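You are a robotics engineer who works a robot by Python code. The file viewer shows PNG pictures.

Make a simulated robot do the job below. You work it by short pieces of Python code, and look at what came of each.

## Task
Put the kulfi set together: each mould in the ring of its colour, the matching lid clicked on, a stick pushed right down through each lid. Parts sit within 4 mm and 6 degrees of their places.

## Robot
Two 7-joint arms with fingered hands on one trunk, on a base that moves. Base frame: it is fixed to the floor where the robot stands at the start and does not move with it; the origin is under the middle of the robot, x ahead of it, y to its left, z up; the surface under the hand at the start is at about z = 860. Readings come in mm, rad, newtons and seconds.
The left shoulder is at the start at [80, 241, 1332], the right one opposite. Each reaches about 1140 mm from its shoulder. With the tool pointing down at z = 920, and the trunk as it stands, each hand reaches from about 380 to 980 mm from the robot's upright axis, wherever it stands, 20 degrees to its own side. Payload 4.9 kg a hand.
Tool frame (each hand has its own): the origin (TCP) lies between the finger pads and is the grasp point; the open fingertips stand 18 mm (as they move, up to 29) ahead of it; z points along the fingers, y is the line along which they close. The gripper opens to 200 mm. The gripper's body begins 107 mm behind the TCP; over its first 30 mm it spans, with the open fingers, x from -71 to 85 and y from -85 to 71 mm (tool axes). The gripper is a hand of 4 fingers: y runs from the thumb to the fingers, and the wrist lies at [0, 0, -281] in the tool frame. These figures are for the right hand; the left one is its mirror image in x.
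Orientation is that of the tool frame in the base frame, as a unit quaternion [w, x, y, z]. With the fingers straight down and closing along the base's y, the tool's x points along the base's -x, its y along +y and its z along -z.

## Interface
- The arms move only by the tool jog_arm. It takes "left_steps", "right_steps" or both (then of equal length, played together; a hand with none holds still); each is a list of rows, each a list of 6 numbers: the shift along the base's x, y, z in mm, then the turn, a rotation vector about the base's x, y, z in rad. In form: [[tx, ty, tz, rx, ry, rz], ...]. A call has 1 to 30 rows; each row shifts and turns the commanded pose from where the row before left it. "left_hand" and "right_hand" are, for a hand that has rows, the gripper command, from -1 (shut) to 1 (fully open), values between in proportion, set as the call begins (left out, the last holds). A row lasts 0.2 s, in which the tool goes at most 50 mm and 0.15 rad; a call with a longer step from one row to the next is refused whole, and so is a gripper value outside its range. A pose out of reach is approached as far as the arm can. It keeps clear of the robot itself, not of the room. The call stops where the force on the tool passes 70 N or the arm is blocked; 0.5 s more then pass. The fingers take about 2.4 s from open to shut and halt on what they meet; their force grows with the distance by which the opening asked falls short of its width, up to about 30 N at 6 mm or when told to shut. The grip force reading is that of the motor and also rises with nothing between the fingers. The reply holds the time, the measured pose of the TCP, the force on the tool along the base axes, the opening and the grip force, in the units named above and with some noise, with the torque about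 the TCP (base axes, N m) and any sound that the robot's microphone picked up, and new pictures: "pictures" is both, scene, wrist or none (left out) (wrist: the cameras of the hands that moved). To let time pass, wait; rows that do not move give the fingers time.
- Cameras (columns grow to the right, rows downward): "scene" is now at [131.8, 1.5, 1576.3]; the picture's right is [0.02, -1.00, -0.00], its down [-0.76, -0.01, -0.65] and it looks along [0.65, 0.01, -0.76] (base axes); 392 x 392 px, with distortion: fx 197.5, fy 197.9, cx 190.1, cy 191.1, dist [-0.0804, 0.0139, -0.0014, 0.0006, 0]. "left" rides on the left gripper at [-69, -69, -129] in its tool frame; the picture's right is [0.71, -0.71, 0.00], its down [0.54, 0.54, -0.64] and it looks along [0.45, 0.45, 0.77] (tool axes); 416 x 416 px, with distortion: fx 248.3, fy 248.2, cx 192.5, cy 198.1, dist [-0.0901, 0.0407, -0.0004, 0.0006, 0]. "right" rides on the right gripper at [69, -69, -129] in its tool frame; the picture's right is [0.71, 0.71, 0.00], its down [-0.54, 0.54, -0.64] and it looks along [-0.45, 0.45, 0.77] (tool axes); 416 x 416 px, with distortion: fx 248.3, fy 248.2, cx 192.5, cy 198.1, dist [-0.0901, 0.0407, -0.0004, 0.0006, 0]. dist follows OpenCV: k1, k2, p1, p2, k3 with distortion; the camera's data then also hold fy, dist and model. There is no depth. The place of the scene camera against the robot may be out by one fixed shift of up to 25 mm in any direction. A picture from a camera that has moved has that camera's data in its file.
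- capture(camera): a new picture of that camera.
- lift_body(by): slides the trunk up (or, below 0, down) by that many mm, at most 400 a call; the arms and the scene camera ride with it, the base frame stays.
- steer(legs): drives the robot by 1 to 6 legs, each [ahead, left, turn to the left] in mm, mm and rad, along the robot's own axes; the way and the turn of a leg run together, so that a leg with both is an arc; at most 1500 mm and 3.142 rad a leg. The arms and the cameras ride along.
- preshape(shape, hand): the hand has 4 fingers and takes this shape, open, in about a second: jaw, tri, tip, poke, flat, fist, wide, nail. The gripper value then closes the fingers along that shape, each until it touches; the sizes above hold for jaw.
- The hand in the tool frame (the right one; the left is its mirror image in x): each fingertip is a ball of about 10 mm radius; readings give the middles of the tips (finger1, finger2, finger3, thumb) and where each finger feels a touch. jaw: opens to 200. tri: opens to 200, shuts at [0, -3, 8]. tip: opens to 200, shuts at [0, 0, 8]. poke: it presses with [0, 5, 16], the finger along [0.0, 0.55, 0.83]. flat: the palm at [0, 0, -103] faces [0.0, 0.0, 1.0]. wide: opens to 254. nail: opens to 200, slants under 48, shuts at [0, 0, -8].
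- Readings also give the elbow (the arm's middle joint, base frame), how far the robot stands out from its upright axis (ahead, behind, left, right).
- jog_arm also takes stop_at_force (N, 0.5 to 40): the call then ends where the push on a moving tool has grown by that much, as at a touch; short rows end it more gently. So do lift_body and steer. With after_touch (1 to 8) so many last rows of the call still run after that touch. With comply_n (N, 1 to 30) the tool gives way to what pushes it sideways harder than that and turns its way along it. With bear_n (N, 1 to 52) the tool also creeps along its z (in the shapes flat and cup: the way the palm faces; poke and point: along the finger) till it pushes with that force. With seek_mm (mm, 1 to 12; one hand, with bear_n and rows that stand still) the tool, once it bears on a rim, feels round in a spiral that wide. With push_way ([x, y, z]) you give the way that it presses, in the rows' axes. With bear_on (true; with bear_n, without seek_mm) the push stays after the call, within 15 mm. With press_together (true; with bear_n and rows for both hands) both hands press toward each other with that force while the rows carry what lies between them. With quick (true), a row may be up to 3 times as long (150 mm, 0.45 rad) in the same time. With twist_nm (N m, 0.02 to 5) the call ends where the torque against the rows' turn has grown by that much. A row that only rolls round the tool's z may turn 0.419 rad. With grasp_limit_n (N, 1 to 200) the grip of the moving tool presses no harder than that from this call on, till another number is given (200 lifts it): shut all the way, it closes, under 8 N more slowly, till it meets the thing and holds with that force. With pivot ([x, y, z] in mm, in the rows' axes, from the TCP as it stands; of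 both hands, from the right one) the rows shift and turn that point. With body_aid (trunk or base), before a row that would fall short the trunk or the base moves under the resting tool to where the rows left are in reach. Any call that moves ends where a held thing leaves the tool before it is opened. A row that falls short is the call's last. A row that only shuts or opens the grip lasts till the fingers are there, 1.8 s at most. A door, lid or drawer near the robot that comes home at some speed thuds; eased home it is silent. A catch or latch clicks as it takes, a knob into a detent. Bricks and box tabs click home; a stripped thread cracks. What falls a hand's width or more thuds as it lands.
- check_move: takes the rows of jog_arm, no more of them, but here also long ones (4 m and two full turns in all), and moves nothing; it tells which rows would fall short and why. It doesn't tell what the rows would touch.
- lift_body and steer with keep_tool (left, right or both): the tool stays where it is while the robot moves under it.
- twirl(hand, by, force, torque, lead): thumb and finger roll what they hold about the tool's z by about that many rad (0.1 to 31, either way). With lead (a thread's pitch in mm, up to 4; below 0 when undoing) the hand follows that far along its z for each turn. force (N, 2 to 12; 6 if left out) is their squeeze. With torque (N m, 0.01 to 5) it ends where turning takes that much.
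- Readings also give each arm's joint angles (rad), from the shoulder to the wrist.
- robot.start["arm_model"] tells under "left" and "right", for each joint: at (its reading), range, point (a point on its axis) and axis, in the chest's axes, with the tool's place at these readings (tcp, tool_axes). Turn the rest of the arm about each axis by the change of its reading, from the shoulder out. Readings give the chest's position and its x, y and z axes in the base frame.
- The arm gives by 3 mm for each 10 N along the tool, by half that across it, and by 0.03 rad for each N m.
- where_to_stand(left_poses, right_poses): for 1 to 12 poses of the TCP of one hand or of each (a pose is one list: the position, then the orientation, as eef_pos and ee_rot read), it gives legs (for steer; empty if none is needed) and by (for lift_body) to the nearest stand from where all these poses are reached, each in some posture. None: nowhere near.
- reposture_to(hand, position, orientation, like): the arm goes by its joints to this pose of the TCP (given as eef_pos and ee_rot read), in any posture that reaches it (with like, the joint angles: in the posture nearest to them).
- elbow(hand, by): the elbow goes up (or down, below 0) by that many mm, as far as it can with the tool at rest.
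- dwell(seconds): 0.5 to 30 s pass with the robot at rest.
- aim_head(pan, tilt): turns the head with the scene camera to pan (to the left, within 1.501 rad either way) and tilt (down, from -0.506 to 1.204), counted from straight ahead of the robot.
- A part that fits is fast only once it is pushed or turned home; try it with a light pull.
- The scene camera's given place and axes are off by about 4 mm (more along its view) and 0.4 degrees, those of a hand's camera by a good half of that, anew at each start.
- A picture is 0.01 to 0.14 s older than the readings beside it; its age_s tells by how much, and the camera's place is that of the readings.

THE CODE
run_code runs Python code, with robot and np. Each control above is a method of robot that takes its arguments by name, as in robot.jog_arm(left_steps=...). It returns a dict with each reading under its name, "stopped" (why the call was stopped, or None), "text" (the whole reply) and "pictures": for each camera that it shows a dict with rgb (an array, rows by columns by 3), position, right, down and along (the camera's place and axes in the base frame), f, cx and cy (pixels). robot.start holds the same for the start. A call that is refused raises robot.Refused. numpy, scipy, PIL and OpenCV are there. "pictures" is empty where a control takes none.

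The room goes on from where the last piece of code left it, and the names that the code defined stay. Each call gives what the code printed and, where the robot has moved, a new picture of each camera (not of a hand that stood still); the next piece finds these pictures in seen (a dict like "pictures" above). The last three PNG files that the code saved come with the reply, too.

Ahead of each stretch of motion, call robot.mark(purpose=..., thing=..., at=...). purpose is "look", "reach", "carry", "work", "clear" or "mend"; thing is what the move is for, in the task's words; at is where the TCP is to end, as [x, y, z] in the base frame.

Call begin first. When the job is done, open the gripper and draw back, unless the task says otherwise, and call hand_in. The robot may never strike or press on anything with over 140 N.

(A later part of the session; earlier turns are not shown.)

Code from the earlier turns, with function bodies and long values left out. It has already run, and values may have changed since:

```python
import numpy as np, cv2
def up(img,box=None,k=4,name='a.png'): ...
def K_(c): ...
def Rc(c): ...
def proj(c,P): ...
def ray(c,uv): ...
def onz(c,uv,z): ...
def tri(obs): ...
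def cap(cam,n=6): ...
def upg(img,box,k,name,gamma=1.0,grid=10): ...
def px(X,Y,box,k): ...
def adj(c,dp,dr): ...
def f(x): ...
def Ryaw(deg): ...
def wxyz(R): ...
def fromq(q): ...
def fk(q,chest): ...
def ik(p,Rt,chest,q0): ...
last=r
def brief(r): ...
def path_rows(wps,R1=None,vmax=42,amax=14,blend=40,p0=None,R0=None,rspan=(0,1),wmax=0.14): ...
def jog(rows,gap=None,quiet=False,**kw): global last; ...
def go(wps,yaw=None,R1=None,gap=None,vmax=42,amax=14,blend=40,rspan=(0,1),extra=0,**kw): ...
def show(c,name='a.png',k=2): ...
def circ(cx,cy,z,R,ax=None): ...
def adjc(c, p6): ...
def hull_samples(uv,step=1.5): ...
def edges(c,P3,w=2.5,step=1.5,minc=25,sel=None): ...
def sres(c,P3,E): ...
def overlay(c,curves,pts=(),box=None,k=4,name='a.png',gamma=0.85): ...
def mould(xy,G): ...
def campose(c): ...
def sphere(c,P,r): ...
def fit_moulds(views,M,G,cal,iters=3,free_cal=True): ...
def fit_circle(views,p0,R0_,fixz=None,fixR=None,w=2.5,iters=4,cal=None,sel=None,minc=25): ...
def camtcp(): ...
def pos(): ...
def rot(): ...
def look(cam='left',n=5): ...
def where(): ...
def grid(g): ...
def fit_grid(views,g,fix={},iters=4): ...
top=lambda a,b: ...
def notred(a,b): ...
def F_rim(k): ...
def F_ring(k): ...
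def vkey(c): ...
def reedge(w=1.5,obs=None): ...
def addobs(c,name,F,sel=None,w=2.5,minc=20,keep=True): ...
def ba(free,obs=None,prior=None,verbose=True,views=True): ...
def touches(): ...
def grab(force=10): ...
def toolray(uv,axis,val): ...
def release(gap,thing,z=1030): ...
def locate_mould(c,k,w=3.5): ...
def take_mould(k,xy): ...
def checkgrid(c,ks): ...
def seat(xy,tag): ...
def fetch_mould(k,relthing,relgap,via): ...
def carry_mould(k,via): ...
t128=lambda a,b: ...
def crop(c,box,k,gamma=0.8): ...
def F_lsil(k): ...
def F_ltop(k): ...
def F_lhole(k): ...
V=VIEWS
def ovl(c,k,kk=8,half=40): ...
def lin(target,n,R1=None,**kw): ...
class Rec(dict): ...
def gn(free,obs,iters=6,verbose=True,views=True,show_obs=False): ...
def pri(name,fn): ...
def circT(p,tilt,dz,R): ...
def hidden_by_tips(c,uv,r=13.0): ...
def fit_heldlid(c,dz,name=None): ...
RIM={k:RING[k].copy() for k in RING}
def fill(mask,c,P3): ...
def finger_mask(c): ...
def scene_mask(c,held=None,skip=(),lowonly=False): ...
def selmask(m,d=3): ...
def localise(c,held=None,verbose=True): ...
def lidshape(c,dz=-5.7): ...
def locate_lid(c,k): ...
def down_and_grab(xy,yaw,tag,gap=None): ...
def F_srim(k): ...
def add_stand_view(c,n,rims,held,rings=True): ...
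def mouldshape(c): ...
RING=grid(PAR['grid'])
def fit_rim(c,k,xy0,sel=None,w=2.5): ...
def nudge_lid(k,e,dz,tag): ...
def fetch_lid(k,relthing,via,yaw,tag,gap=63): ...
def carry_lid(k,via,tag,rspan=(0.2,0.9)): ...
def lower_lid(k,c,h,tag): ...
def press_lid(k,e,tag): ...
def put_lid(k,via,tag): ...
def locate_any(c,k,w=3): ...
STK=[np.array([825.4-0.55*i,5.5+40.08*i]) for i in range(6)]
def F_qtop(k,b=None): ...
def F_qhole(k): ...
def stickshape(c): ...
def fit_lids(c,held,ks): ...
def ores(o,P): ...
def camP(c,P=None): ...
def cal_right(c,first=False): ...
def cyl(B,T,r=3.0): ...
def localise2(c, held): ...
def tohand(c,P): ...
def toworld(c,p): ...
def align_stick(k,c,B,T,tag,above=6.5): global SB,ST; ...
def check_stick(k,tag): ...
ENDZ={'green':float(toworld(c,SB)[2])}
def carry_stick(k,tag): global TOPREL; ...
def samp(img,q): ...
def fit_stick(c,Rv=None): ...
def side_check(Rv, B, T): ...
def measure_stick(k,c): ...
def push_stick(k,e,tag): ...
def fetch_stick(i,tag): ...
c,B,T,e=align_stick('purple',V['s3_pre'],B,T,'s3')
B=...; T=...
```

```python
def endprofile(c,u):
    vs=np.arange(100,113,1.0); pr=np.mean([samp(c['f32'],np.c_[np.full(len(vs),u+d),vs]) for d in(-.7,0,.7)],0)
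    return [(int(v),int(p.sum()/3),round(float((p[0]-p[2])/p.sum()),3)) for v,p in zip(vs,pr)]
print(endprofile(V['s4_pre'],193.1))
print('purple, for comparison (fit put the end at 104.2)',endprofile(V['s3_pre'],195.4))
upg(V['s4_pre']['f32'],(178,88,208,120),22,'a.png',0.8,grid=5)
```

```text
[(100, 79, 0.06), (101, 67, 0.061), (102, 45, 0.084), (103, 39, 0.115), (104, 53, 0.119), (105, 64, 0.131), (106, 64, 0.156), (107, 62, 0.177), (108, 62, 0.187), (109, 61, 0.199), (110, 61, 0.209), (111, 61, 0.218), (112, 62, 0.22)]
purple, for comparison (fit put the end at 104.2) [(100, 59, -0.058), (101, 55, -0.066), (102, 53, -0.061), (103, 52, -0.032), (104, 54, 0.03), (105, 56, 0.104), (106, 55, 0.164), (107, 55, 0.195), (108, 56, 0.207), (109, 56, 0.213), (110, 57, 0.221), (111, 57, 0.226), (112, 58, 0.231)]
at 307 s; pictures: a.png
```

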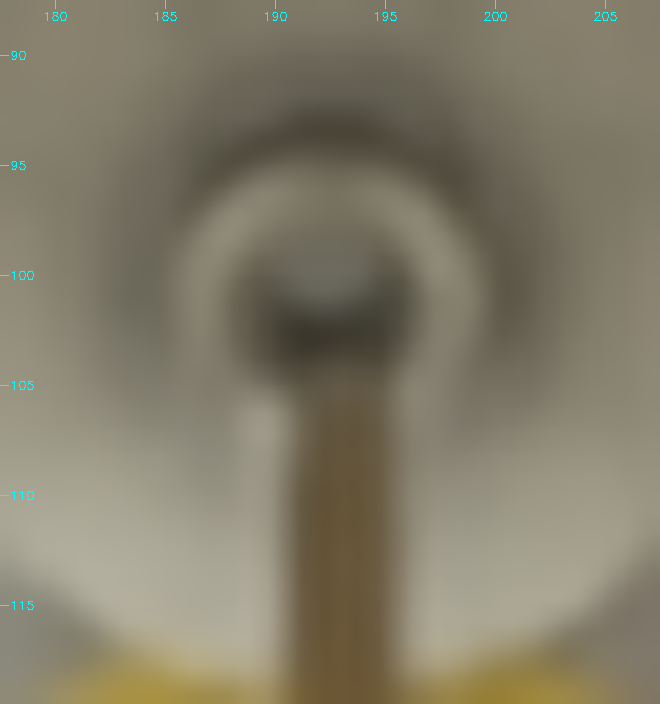

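```python
B=onz(camP(V['s4_pre']),(193.1,104.1+2.7),B[2])[0]; print((B-V['s4_pre']['tcp']).round(1))
c,B,T,e=align_stick('white',V['s4_pre'],B,T,'s4')
if np.linalg.norm(e)<2.4: print(push_stick('white',e*0.75,'s4'))
```

```text
[  -0.7    0.2 -143. ]
move [ -1.29  -0.09 -12.65] [-0.0063 -0.0158  0.    ]
tcp [ 788.23 -268.96 1115.67] tilt/yaw [-0.007  -0.0159  0.0003]
localised [ 788.67 -268.54 1115.87] shift [0.44 0.42 0.2 ] [('Rred', 17, 0.05), ('Ryellow', 20, 0.15), ('Rgreen', 8, 0.18), ('Rblue', 50, 0.07), ('Rpurple', 51, 0.1), ('yellow', 9, 0.06), ('blue', 82, 0.13), ('white', 75, 0.25), ('purple', 46, 0.27)]
end error [-1.24 -0.47] top error [-1.55 -0.57] end above boss 6.6
stopped: stopped in row 24 (left hand): the force on the tool changed by as much as was asked; the commanded pose now lies on the row's line, as far along as the tool got | time_s=314.0 eef_pos=[790.0, -265.9, 1010.2] ee_rot=[0.006, 0.924, 0.383, 0.006] force=[0.0, 0.8, 2.6] moment=[0.02, -0.01, 0.04] finger_gap=0.0 gripper_force=14.9 fingertips=[[-10.4, -1.4, 8.0], [0.0, 9.7, 8.5], [10.0, -0.9, 9.3], [-0.4, -9.1, 7.4]]
   > left_touch: [[-2.6, 0.5, 8.7], [0.4, 3.2, 7.9], [2.6, 0.5, 9.1], [0.3, -3.2, 7.1]]
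   > left joints allow a turn about the tool's z of: [3.316, -2.618]
   > stopped in row 24 (left hand): the force on the tool changed by as much as was asked; the commanded pose now lies on the row's line, as far along as the tool got
tcp [ 790.7  -267.18 1009.17] tilt/yaw [-0.007  -0.0148  0.0022]
end [ 792.2 -268.   866.2]
True
at 314 s; pictures: scene, left, a.png, c.png
```

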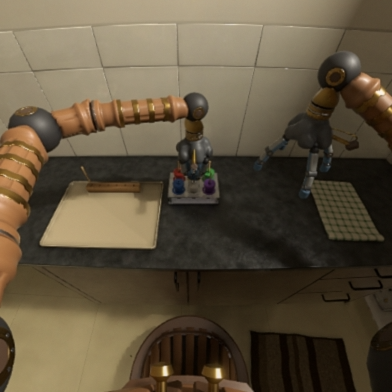

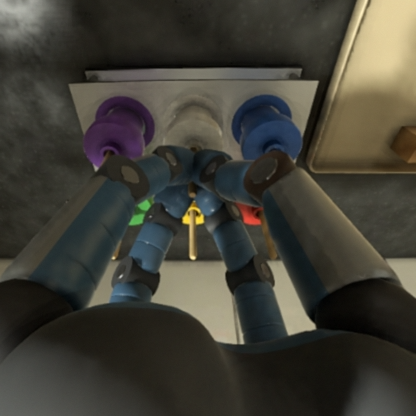

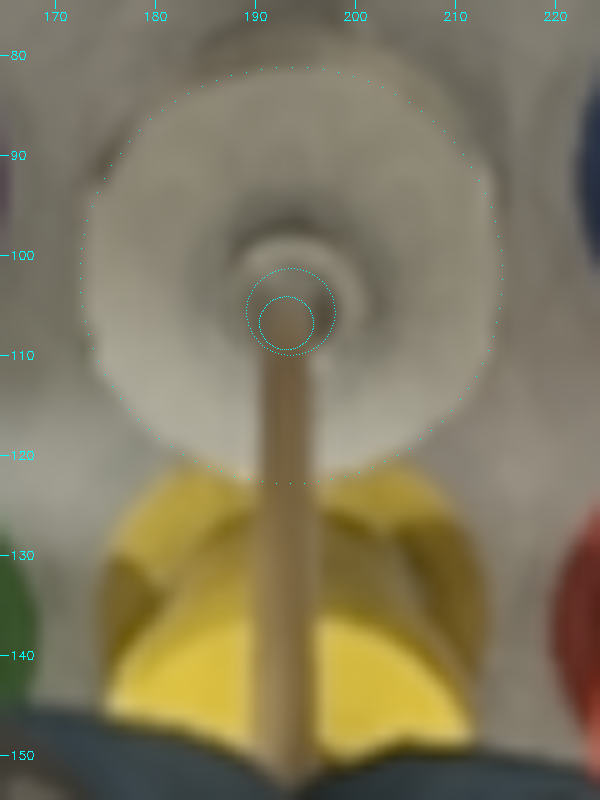

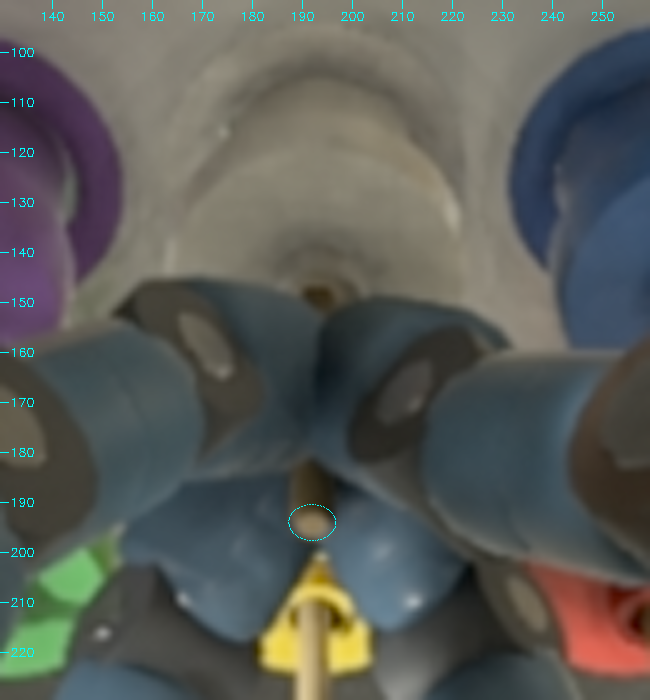

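```python
STK[5]=STK[5]+[-0.4,0.2]
if fetch_stick(5,'s5'):
    c=carry_stick('blue','s5'); B,T=measure_stick('blue',c)
```

```text
open 37.3 None
tcp [ 821.28  204.8  1004.81] tilt/yaw [ 0.0018  0.001  -0.0013]
offset [-0.97 -1.4 ]
stopped: None | time_s=321.8 eef_pos=[824.4, 207.3, 1007.3] ee_rot=[-0.001, 0.924, 0.382, 0.0] force=[0.4, 0.7, 0.6] moment=[-0.02, 0.01, -0.02] finger_gap=0.0 gripper_force=10.6 fingertips=[[-11.8, 0.4, 8.9], [0.2, 11.6, 8.5], [11.1, 0.2, 10.3], [-0.5, -11.1, 8.1]]
   > left_mean force: [-0.08, 0.15, -0.01]
   > left_touch: [[-3.0, 0.2, 8.5], [-0.5, 3.0, 8.8], [2.8, 0.9, 10.1], [-0.3, -2.3, 7.8]]
   > left joints allow a turn about the tool's z of: [2.618, -3.316]
tcp [ 823.45  206.55 1007.66] tilt/yaw [ 0.0028  0.0004 -0.0022]
stopped: None | time_s=326.6 eef_pos=[789.9, -200.3, 1126.4] ee_rot=[0.002, 0.924, 0.382, 0.0] force=[-0.3, 0.8, 0.0] moment=[-0.03, 0.03, 0.0] finger_gap=0.4 gripper_force=10.7 fingertips=[[-9.2, -0.3, 7.9], [-0.5, 10.4, 9.4], [9.5, 0.5, 8.4], [-0.2, -9.3, 7.8]]
   > left_touch: [[-3.1, 0.0, 8.3], [-0.1, 4.4, 7.6], [2.8, -0.4, 7.8], [-0.3, -3.3, 8.2]]
   > left joints allow a turn about the tool's z of: [3.316, -2.793]
tcp [ 789.91 -202.14 1126.86] tilt/yaw [-0.0011 -0.0016 -0.001 ]
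localised [ 789.62 -202.14 1127.2 ] shift [-0.28  0.    0.34] [('red', 25, 0.08), ('yellow', 13, 0.14), ('green', 15, 0.08), ('blue', 40, 0.07), ('purple', 37, 0.11)]
lids {'blue': [791.2, -203.4]}
end rel [  -2.6    0.2 -144. ] top rel [ 2.7 -1.3  5.9] end - hole n/a
end - hole [-4.1  1.4]
calR [-2.343  -1.1605 -6.664  -0.003  -0.003   0.0014] [0.1] [('green', 16, 0.1), ('yellow', 11, 0.1), ('red', 6, 0.05), ('purple', 11, 0.54), ('Rgreen', 11, 0.2), ('Rpurple', 28, 0.12)]
right camera says x is off by [-10.7, -4.9, -8.2, -5.5]
at 327 s; pictures: scene, left, a.png, c.png, b.png
```

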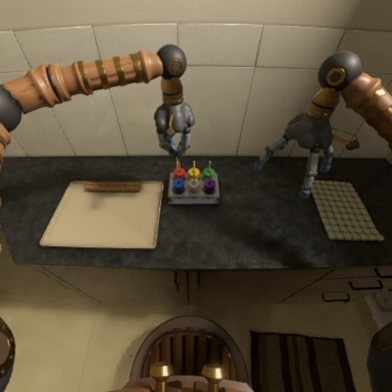

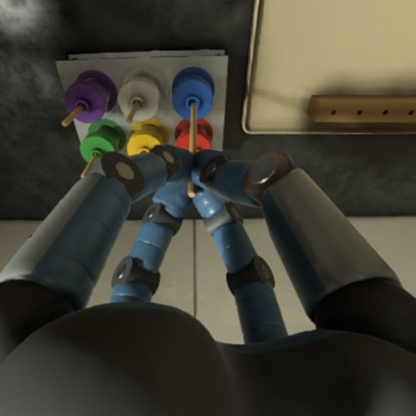

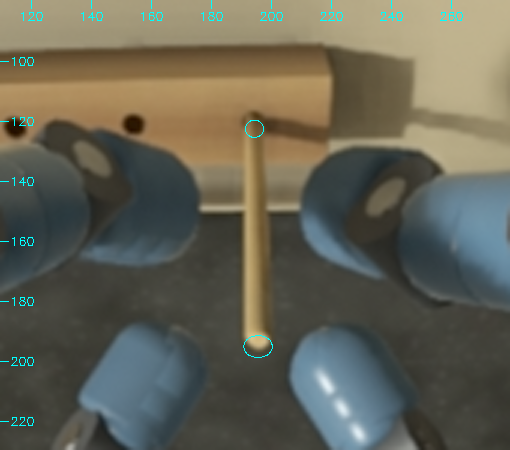

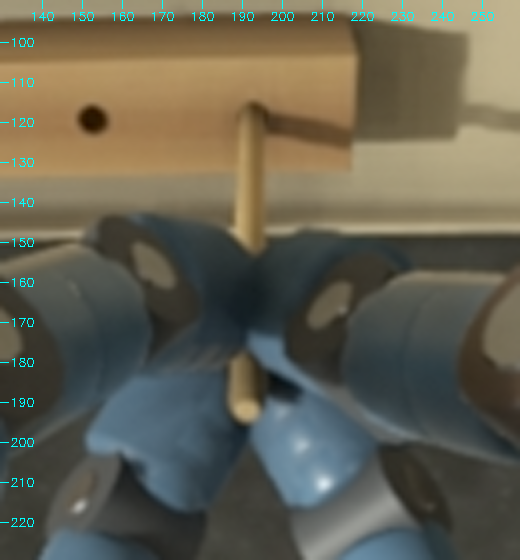

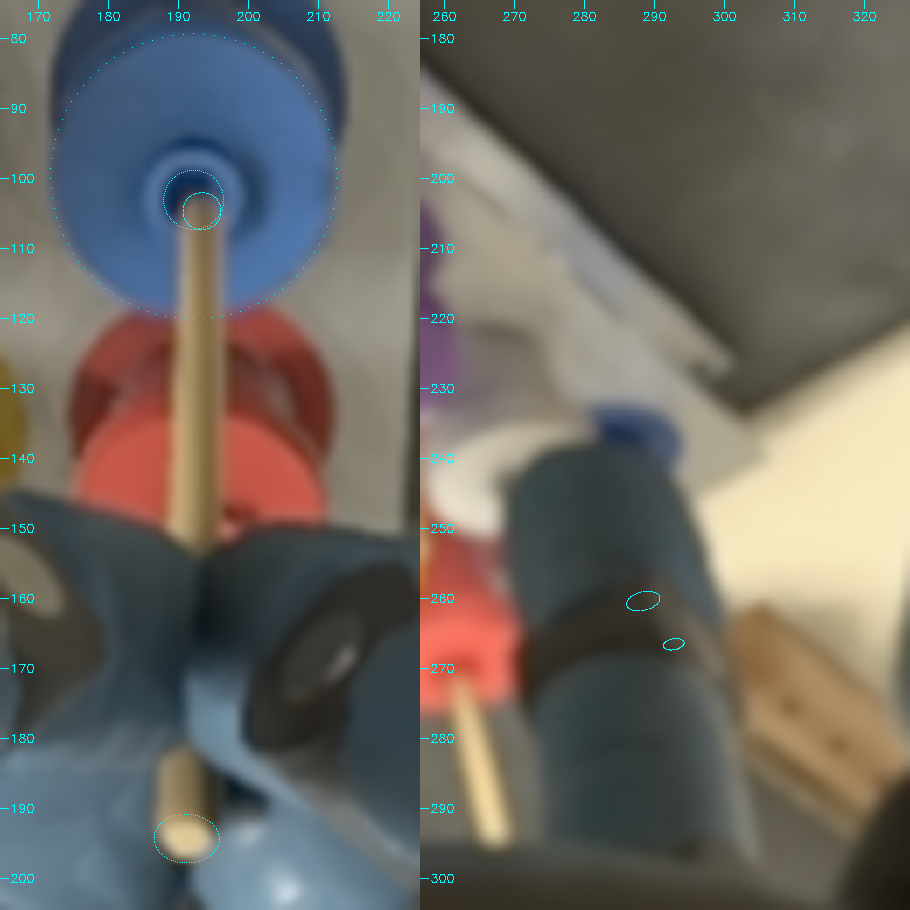

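```python
TOPREL=7.3; B,T=fit_stick(V['s5_pre'])
c,B,T,e=align_stick('blue',V['s5_pre'],B,T,'s5')
if np.linalg.norm(e)<2.4: print(push_stick('blue',e*0.75,'s5'))
```

```text
end rel [  -2.9    0.1 -142.6] top rel [ 1.6 -1.3  7.3] end - hole n/a
move [  0.11  -0.01 -11.83] [-0.009 -0.03   0.   ]
tcp [ 791.05 -203.   1114.28] tilt/yaw [-0.0068 -0.0239 -0.0003]
localised [ 790.39 -202.59 1114.93] shift [-0.66  0.41  0.65] [('Rred', 23, 0.12), ('Ryellow', 13, 0.06), ('Rgreen', 14, 0.21), ('Rblue', 43, 0.07), ('Rpurple', 39, 0.14), ('red', 8, 0.06), ('green', 10, 0.3), ('blue', 75, 0.21), ('white', 73, 0.18), ('purple', 45, 0.31)]
end error [-0.65  0.02] top error [ 0.72 -0.46] end above boss 6.0
stopped: stopped in row 24 (left hand): the force on the tool changed by as much as was asked; the commanded pose now lies on the row's line, as far along as the tool got | time_s=333.5 eef_pos=[791.6, -201.7, 1010.6] ee_rot=[0.012, 0.924, 0.382, 0.013] force=[-0.1, 0.2, 2.5] moment=[0.01, -0.02, -0.04] finger_gap=0.1 gripper_force=13.6 fingertips=[[-9.2, -0.3, 7.9], [-0.5, 10.4, 9.4], [9.0, 0.5, 8.7], [-0.2, -9.3, 7.8]]
   > left_touch: [[-2.3, -0.3, 7.4], [-0.3, 4.0, 7.5], [3.2, -0.8, 8.0], [0.9, -2.2, 8.2]]
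   > left joints allow a turn about the tool's z of: [3.316, -2.618]
   > stopped in row 24 (left hand): the force on the tool changed by as much as was asked; the commanded pose now lies on the row's line, as far along as the tool got
tcp [ 791.94 -203.36 1009.23] tilt/yaw [-0.0143 -0.0302 -0.0025]
end [ 793.2 -205.1  866.6]
True
at 333 s; pictures: scene, left, a.png, c.png
```

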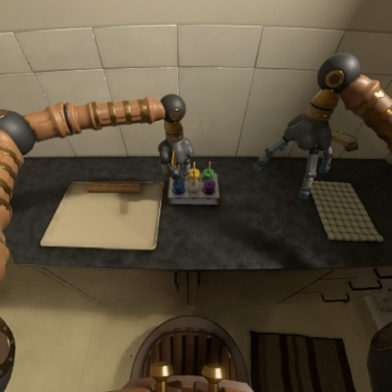

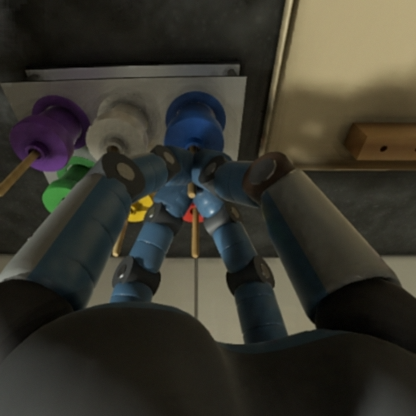

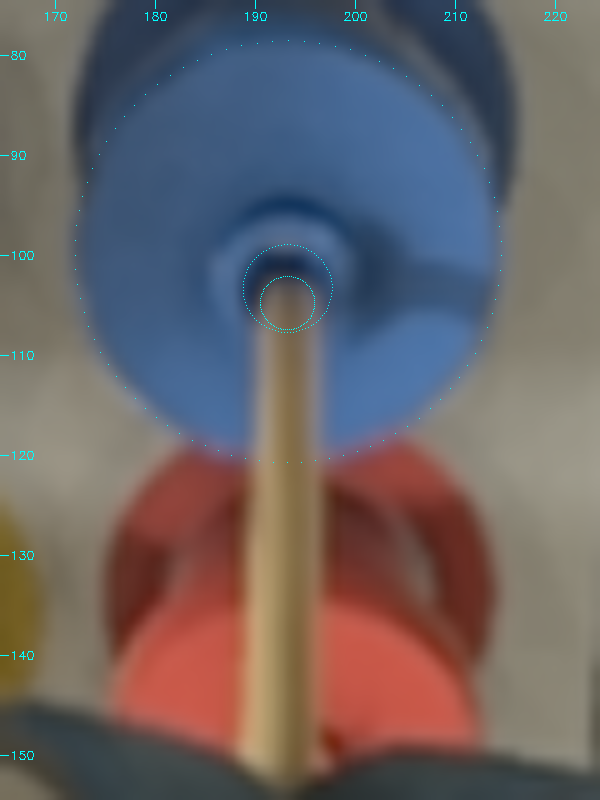

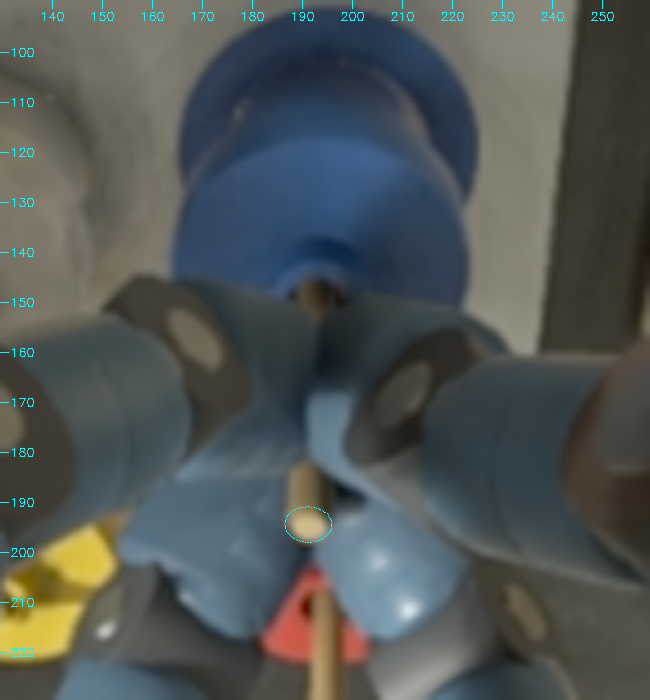

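```python
p=pos(); robot.mark(purpose='clear',thing='stick',at=[690.,-230.,1130.])
jog([[0.]*6],gap=38,quiet=True); print(last['left_finger_gap'],last['stopped'])
go([[p[0],p[1],1070]],yaw=-135,vmax=25,amax=10,quiet=True); where()
V['end0']=look(n=6)
go([[690,-230,1130]],yaw=-135,gap=200,vmax=22,amax=8,extra=1); where()
V['end']=c=look(n=10); Sv=cap('scene',8); Rv=cap('right',8)
print(ENDZ)
upg(c['f32'],(90,110,270,290),6,'a.png',0.7)
upg(Sv['f32'],(30,145,240,260),6,'b.png',0.7)
upg(V['end0']['f32'],(0,40,300,260),4,'c.png',0.7)
```

```text
36.7 None
tcp [ 793.27 -202.38 1070.38] tilt/yaw [0.0015 0.0003 0.0053]
stopped: None | time_s=338.5 eef_pos=[690.2, -229.7, 1130.5] ee_rot=[-0.001, 0.924, 0.382, -0.001] force=[-1.1, 0.9, 0.6] moment=[0.02, 0.01, 0.0] finger_gap=198.8 gripper_force=0.2 fingertips=[[-109.6, -0.3, 7.9], [-0.1, 108.6, 8.2], [109.8, -0.3, 7.8], [0.0, -110.0, 8.0]]
   > left joints allow a turn about the tool's z of: [3.491, -2.443]
tcp [ 689.86 -230.78 1129.39] tilt/yaw [ 0.0023  0.0042 -0.0019]
{'green': 866.5225912849357, 'yellow': 866.7225758449782, 'red': 866.0762576534523, 'purple': 866.6878657591134, 'white': 866.185915129991, 'blue': 866.6162241673692}
at 339 s; pictures: scene, left, a.png, b.png, c.png
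```

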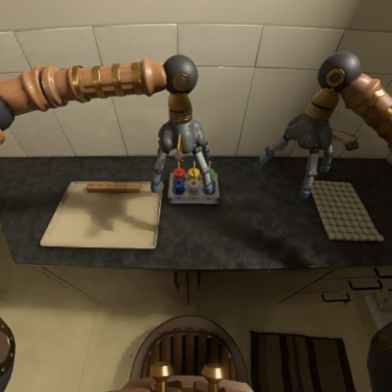

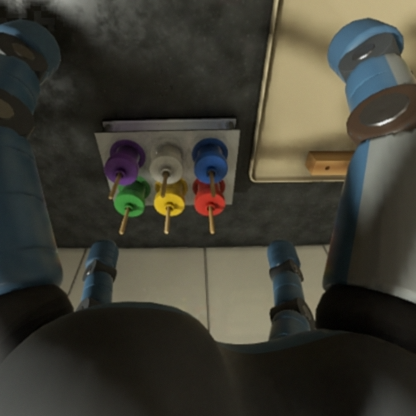

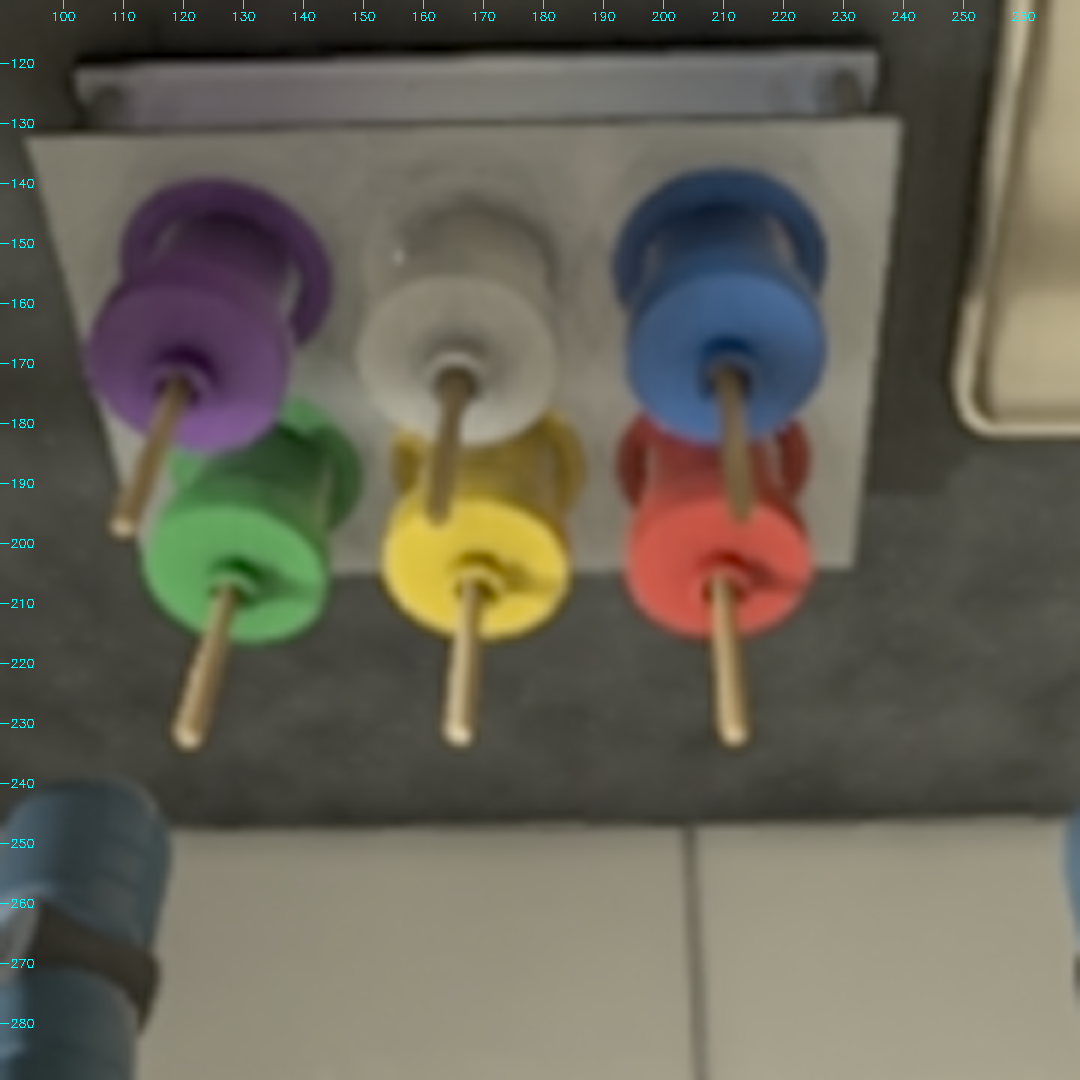

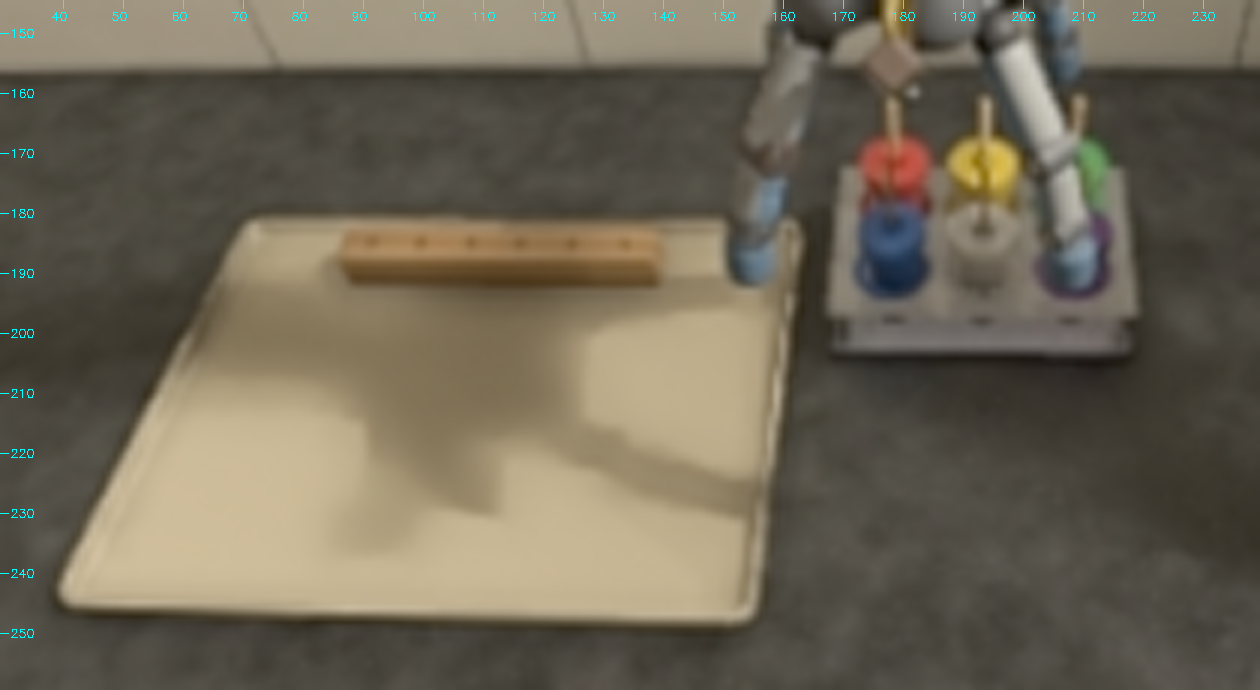

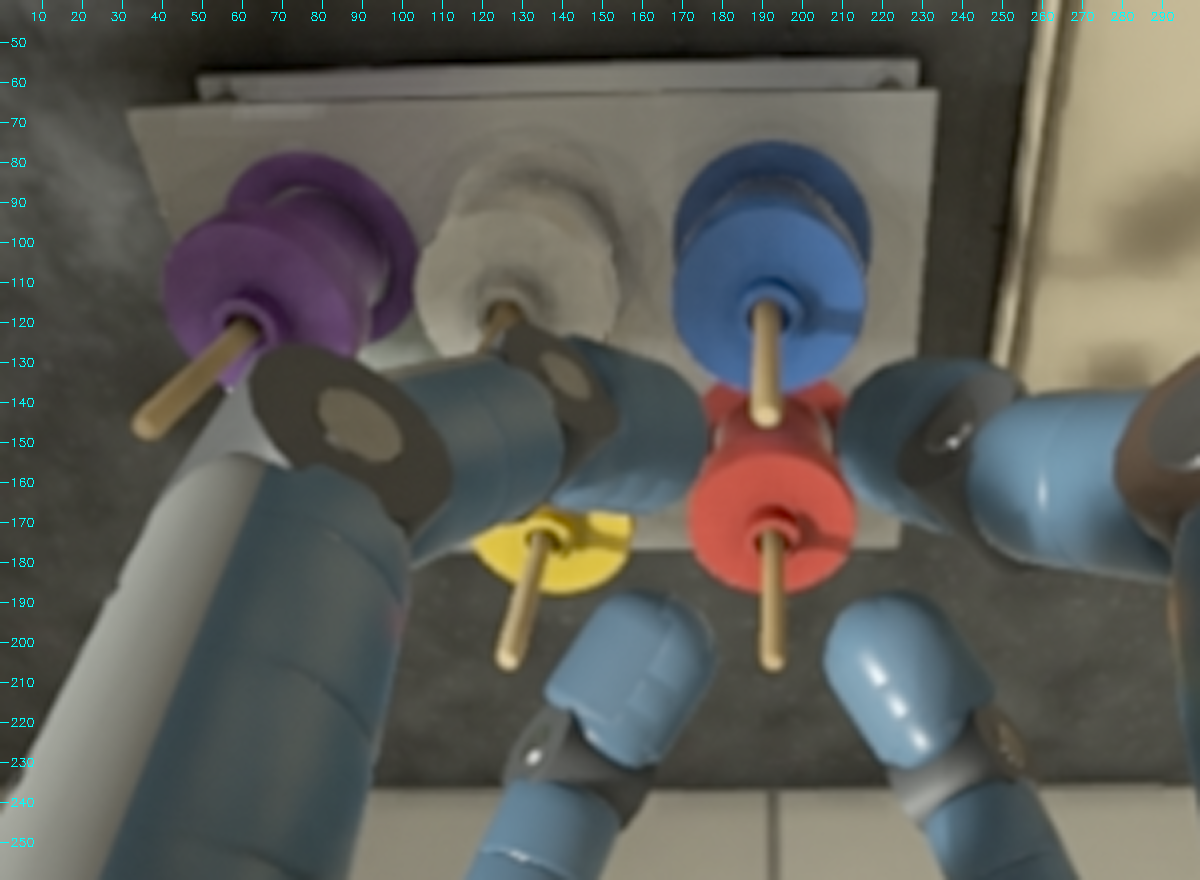

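```python
c=V['end']; lo=localise(c,None); qo=fit_lids(c,None,list(RING))
F_=((90,110),6)
tops={'purple':(123,526),'white':(437,516),'blue':(740,512),'green':(188,738),'yellow':(459,735),'red':(733,734)}
for k,q in tops.items():
    P=onz(camP(c),px(*q,*F_),1016.4)[0]
    print(k,'lid off ring centre',(RIM[k]-RING[k]).round(1),'stick top off',(P[:2]-RING[k]).round(1),'lean deg',round(float(np.degrees(np.linalg.norm(P[:2]-RIM[k])/58)),1))
c0=V['end0']; localise(c0,None)
for k,q in {'purple':(146,429),'blue':(767,414),'yellow':(508,660),'red':(772,660)}.items():
    print(k,tri([(camP(c),px(*tops[k],*F_)),(camP(c0),px(*q,(0,40),4))]))
```

```text
localised [ 689.59 -230.24 1129.76] shift [-0.27  0.55  0.37] [('red', 13, 0.14), ('yellow', 13, 0.14), ('green', 14, 0.14), ('blue', 40, 0.11), ('purple', 41, 0.07)]
lids {'red': [858.5, -202.9], 'yellow': [858.5, -268.6], 'green': [860.2, -334.7], 'blue': [791.3, -203.9], 'white': [791.4, -268.9], 'purple': [793.9, -336.2]}
purple lid off ring centre [ 0.3 -0.9] stick top off [ 0.  -1.2] lean deg 0.4
white lid off ring centre [-1.2  0.1] stick top off [-1.6  0.4] lean deg 0.5
blue lid off ring centre [-0.4 -1.3] stick top off [-1.5 -1.8] lean deg 1.2
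green lid off ring centre [ 0.4 -0.3] stick top off [ 0.9 -0.7] lean deg 0.7
yellow lid off ring centre [-0.4 -0.6] stick top off [ 0.6 -0.7] lean deg 1.0
red lid off ring centre [ 0.5 -1.1] stick top off [ 1.4 -0.8] lean deg 1.0
localised [ 793.17 -202.4  1070.98] shift [-0.1  -0.02  0.61] [('blue', 53, 0.07), ('purple', 40, 0.09)]
purple (array([ 794.14435321, -336.81210241, 1015.70611519]), array([0., 0.]))
blue (array([ 792.65767684, -204.01106389, 1013.28738527]), array([0.2, 0.2]))
yellow (array([ 859.30857251, -268.63890567, 1016.38540446]), array([0.2, 0.2]))
red (array([ 857.0202585 , -202.60165484, 1018.40131068]), array([0.2, 0.2]))
at 339 s; pictures: none, as the robot has not moved
```

Request:
hand_in()

```text
Handed in.
```

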